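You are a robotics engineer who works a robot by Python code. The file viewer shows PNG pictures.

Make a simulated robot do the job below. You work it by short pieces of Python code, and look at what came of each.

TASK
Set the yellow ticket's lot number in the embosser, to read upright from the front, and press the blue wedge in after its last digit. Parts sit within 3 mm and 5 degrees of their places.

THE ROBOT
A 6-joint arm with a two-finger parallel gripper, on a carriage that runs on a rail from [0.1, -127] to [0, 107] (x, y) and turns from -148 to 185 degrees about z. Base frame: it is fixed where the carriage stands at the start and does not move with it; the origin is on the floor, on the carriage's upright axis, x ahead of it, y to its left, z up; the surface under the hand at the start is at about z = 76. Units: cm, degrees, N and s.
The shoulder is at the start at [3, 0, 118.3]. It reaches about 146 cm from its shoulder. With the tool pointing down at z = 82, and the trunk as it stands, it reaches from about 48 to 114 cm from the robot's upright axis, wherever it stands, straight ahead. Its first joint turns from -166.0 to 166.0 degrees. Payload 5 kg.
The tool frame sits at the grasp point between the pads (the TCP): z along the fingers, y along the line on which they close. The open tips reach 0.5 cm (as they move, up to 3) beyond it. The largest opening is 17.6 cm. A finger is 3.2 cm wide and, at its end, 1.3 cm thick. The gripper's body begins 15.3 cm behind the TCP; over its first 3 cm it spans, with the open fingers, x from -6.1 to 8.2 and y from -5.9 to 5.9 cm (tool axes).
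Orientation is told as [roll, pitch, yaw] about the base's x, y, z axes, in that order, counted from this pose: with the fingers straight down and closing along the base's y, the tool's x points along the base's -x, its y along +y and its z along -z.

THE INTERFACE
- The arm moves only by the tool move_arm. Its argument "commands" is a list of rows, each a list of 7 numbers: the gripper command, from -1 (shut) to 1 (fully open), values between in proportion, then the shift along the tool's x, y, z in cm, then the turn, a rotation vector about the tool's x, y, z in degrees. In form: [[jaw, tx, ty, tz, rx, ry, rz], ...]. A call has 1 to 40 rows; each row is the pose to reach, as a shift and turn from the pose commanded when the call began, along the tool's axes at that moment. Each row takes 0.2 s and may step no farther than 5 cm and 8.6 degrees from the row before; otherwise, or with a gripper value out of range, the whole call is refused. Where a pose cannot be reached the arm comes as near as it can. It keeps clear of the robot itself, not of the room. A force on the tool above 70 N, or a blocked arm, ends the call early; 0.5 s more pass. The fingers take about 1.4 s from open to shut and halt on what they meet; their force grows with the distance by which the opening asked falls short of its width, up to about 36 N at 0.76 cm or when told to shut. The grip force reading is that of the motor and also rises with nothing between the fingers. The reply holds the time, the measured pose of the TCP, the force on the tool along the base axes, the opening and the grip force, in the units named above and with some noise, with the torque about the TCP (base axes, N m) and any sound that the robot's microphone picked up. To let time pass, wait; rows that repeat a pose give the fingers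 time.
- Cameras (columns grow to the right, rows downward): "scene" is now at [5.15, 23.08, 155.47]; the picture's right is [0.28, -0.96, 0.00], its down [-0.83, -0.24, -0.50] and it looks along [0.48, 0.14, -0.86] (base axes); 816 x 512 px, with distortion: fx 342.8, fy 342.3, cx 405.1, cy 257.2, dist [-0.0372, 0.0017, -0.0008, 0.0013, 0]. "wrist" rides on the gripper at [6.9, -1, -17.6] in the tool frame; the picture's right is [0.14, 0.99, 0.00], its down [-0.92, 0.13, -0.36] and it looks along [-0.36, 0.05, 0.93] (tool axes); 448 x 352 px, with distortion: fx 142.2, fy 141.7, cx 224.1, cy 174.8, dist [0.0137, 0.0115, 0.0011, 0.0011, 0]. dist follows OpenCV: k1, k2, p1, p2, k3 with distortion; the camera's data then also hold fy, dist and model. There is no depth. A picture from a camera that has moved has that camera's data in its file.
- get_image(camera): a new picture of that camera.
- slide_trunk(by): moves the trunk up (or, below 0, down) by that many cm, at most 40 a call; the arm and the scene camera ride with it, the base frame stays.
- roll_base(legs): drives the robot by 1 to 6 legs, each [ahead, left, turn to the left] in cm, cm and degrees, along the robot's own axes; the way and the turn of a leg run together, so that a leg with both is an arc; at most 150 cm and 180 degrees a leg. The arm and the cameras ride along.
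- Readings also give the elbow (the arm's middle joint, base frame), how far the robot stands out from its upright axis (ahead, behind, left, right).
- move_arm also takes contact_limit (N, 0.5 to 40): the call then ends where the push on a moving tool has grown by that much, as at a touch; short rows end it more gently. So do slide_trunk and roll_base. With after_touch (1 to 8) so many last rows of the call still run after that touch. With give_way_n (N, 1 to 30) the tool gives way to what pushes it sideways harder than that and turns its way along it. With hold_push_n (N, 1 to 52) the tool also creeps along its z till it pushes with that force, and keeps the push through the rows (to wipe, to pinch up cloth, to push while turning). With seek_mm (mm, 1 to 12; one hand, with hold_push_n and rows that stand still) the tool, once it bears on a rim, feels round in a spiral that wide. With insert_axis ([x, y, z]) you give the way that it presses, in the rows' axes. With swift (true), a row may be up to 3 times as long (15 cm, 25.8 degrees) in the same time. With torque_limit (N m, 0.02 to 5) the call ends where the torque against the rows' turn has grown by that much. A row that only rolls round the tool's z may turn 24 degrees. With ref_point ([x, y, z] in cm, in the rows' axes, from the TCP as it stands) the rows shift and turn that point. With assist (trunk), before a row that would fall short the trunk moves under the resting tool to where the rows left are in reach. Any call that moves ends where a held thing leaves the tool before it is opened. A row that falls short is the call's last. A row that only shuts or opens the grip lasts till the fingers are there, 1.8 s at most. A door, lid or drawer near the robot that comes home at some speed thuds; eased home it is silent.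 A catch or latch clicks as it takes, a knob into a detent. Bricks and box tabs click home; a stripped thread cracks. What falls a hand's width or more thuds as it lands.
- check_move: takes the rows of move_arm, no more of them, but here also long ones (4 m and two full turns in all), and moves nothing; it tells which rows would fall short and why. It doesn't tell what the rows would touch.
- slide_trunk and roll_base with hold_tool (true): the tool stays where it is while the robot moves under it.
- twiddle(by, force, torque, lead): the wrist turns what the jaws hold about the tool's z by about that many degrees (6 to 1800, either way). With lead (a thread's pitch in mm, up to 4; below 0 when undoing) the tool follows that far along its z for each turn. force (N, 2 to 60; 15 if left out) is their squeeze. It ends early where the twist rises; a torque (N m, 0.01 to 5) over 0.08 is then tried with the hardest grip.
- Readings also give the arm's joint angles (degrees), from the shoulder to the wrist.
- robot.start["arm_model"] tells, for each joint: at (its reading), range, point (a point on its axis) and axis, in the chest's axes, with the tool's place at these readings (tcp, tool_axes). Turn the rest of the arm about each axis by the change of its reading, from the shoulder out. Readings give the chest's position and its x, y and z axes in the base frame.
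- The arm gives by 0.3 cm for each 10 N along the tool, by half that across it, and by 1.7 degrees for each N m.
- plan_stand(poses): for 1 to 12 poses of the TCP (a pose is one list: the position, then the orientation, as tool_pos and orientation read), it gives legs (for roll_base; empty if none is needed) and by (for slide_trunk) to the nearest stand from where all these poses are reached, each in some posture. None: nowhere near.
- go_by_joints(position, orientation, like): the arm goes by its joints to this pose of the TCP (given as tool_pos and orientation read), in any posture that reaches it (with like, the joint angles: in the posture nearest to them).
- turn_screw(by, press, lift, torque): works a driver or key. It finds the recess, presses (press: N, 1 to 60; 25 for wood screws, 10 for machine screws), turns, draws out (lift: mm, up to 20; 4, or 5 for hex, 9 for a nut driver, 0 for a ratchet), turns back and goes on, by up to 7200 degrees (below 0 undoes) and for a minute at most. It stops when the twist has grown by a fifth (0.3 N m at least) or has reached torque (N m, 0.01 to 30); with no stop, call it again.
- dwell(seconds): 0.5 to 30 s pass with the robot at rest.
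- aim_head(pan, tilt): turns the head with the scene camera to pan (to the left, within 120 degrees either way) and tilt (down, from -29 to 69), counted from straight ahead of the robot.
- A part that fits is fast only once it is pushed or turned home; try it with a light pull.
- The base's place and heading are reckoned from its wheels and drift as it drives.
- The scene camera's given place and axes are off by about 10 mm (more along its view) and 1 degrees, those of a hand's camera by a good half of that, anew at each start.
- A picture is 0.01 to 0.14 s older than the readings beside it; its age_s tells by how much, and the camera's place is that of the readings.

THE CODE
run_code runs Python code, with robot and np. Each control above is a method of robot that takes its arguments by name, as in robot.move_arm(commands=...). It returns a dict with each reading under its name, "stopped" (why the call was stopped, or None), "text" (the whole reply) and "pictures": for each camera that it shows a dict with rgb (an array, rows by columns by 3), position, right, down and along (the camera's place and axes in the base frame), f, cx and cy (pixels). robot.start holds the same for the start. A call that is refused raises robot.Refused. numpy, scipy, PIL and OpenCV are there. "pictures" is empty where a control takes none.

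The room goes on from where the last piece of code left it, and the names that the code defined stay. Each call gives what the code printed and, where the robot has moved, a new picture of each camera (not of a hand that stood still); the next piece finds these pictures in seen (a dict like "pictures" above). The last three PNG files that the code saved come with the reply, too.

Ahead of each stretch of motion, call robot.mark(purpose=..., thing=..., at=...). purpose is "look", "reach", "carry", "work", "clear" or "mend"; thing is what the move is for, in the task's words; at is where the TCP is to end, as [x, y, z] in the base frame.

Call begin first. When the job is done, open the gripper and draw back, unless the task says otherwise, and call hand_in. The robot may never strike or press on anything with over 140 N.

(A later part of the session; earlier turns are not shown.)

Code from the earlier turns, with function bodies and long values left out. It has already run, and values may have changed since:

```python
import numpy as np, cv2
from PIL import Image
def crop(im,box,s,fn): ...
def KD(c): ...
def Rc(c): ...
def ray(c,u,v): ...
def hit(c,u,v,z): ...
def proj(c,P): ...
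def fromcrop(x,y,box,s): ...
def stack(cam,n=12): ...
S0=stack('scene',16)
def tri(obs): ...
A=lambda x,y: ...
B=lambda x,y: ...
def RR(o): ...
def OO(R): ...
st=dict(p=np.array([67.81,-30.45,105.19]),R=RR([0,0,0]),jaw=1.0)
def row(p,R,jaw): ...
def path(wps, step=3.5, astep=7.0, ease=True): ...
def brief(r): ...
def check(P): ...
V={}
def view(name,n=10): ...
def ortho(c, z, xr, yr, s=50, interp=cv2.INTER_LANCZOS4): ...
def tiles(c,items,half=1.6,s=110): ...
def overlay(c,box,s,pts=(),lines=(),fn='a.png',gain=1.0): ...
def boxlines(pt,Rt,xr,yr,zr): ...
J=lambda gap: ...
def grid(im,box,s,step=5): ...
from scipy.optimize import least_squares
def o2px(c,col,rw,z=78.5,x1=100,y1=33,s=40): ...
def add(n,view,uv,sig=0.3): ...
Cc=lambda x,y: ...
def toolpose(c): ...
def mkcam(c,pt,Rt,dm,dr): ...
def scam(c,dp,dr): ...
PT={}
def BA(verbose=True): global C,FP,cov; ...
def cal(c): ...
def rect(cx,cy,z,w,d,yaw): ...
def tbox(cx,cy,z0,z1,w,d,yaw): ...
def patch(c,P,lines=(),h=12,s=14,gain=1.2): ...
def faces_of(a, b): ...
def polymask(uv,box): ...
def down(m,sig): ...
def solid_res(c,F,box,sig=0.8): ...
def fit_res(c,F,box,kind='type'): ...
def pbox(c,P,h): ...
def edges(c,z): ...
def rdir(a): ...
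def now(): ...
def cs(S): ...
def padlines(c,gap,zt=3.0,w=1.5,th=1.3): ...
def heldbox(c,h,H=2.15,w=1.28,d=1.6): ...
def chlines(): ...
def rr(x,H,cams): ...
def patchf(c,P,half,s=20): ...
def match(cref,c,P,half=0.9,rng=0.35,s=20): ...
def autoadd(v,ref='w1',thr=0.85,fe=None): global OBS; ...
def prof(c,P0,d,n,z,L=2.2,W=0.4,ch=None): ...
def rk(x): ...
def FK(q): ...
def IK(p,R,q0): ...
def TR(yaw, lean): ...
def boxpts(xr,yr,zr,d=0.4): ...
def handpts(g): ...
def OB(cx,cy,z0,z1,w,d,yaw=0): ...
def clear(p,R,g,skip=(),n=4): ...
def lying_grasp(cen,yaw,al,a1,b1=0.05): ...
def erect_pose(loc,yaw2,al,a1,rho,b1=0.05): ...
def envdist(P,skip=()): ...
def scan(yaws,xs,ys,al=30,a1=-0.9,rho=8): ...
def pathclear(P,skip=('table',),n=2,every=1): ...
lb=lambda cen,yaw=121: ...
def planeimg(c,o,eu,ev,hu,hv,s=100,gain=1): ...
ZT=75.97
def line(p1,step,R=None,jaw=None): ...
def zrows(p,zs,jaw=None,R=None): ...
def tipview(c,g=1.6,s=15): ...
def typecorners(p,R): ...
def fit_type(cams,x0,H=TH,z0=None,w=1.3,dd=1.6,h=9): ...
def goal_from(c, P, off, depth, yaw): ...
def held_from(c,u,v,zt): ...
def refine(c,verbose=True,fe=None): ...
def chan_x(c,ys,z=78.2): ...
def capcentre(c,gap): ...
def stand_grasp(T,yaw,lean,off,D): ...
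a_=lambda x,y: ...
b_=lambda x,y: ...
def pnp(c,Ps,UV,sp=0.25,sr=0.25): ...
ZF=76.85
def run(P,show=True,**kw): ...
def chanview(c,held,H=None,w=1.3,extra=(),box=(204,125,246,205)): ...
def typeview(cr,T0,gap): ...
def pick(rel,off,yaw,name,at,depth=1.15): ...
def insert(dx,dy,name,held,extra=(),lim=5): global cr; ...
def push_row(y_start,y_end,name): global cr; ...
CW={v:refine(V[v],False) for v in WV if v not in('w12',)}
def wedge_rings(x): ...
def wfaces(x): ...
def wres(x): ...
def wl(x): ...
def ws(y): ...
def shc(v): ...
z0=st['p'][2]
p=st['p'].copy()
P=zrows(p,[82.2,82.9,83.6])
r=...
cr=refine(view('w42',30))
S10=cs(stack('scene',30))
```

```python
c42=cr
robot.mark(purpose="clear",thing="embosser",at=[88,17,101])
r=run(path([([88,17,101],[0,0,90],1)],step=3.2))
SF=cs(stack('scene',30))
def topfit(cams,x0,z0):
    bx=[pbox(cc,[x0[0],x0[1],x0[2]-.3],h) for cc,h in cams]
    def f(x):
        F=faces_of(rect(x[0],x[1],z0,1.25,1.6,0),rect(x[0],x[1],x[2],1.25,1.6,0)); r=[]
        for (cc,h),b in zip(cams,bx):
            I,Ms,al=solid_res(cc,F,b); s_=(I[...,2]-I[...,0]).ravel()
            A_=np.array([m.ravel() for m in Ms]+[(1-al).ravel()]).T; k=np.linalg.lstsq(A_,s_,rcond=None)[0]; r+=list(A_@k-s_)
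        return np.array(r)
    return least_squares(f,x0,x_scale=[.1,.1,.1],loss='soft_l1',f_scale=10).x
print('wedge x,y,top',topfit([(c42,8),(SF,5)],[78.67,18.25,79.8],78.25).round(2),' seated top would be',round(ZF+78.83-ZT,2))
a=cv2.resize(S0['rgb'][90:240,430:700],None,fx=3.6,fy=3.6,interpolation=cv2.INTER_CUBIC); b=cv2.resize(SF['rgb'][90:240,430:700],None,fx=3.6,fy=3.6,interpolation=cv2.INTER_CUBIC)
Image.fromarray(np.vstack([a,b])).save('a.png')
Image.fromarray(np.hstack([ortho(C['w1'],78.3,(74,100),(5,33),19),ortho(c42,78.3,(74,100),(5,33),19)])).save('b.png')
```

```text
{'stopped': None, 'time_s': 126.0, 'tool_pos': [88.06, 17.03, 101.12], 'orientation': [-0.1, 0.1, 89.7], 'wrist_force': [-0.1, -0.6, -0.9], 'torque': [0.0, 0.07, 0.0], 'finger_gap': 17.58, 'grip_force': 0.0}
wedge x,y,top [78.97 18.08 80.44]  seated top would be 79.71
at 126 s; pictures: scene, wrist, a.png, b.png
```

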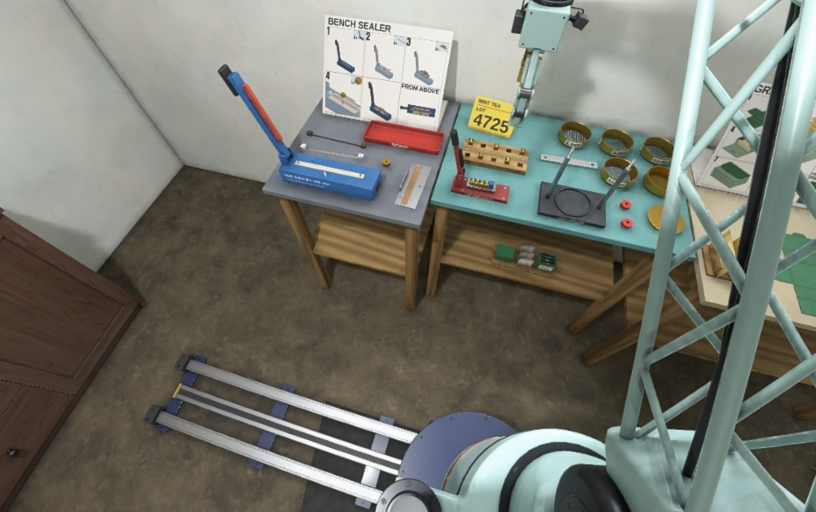

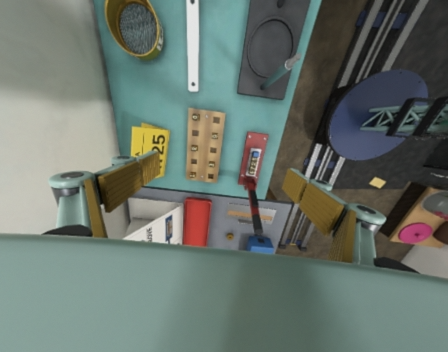

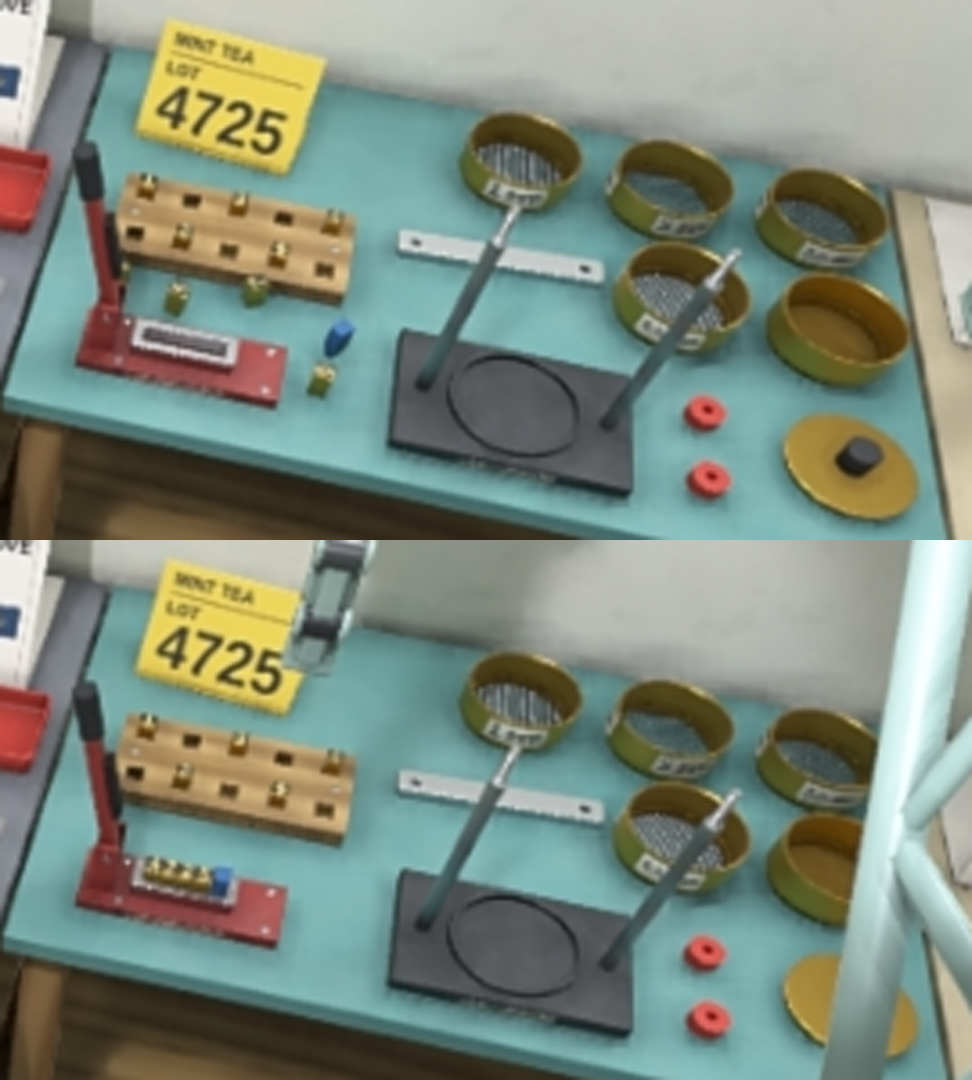

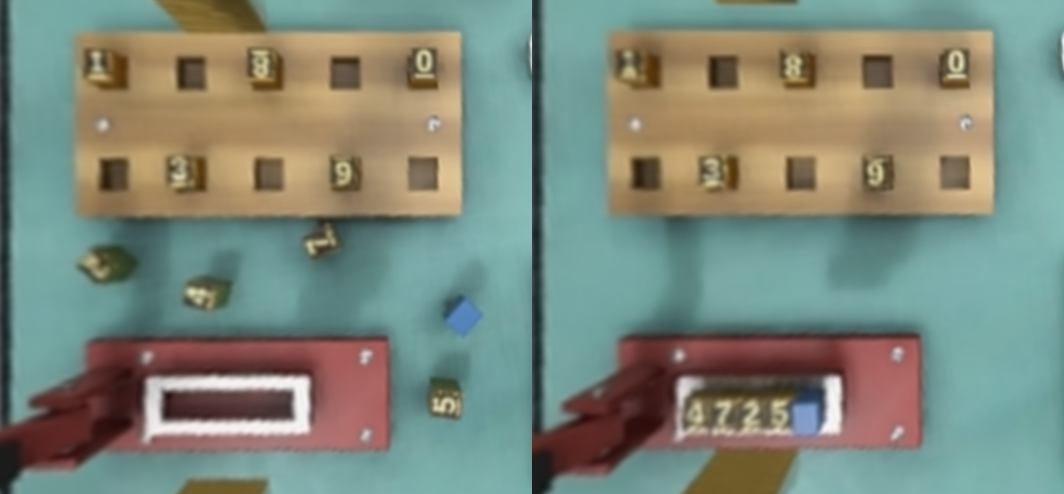

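```python
def bluetop(c,P,h=7):
    u,v=np.round(proj(c,P)[0]).astype(int); I=cv2.resize(c['avg'][v-h:v+h+1,u-h:u+h+1],None,fx=8,fy=8,interpolation=cv2.INTER_CUBIC)
    blue=(I[...,2]-I[...,1])>18; b=I[...,2]*blue; th=0.78*np.percentile(b[blue],95); m=b>th
    Y,X=np.nonzero(m); return (c,u-h+(X.mean()+.5)/8-.5,v-h+(Y.mean()+.5)/8-.5)
c43=refine(view('w43',20),False)
Pt,e=tri([bluetop(CW[v],[83.37,8.69,78.8],9) for v in('w1','w2','w19','w29','w5')]+[bluetop(cs(S0),[83.37,8.69,78.8],5)]); print('wedge top on table',Pt.round(2),e)
Pc,e=tri([bluetop(c42,[78.67,18.25,79.9]),bluetop(S10,[78.67,18.25,79.9],5),bluetop(SF,[78.67,18.25,79.9],5)]); print('wedge top in channel',Pc.round(2),e)
def zat(o,x): dd=ray(*o); return (o[0]['position']+dd*(x-o[0]['position'][0])/dd[0]).round(2)
print('with x held at the channel middle',zat(bluetop(c42,[78.67,18.25,79.9]),78.67),zat(bluetop(SF,[78.67,18.25,79.9],5),78.67))
# the 7's face in the channel, from several views
cv_=[refine(V[k],False) for k in('w38','w31','w33','w29')]+[c42]
for nm,y in(('7',22.48),('2',21.08)):
    P0=np.array([78.67,y,79.4]); ob=[(cv_[0],*proj(cv_[0],P0)[0])]
    for cc in (cv_[1],cv_[2],cv_[4]):
        Q,q=match(cv_[0],cc,P0,half=0.55,rng=0.5)
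        if q>0.7: ob.append((cc,*proj(cc,Q)[0]))
    print(nm,'face',tri(ob)[0].round(2),len(ob))
print('type faces on table',PT['t7'][2].round(2),PT['t5'][2].round(2),' wedge',PT['wedge'][2].round(2))
```

```text
wedge top on table [83.38  8.66 78.85] [np.float64(0.02), np.float64(0.01), np.float64(0.07), np.float64(0.06), np.float64(0.07), np.float64(0.03)]
wedge top in channel [78.7  18.13 80.06] [np.float64(0.03), np.float64(0.01), np.float64(0.02)]
with x held at the channel middle [78.67 18.18 79.98] [78.67 18.11 80.08]
7 face [78.68 22.43 79.48] 4
2 face [78.7  21.   79.58] 4
type faces on table 78.29 78.28  wedge 78.8
at 126 s; pictures: none, as the robot has not moved
```

Request:
hand_in()

```text
Handed in.
```

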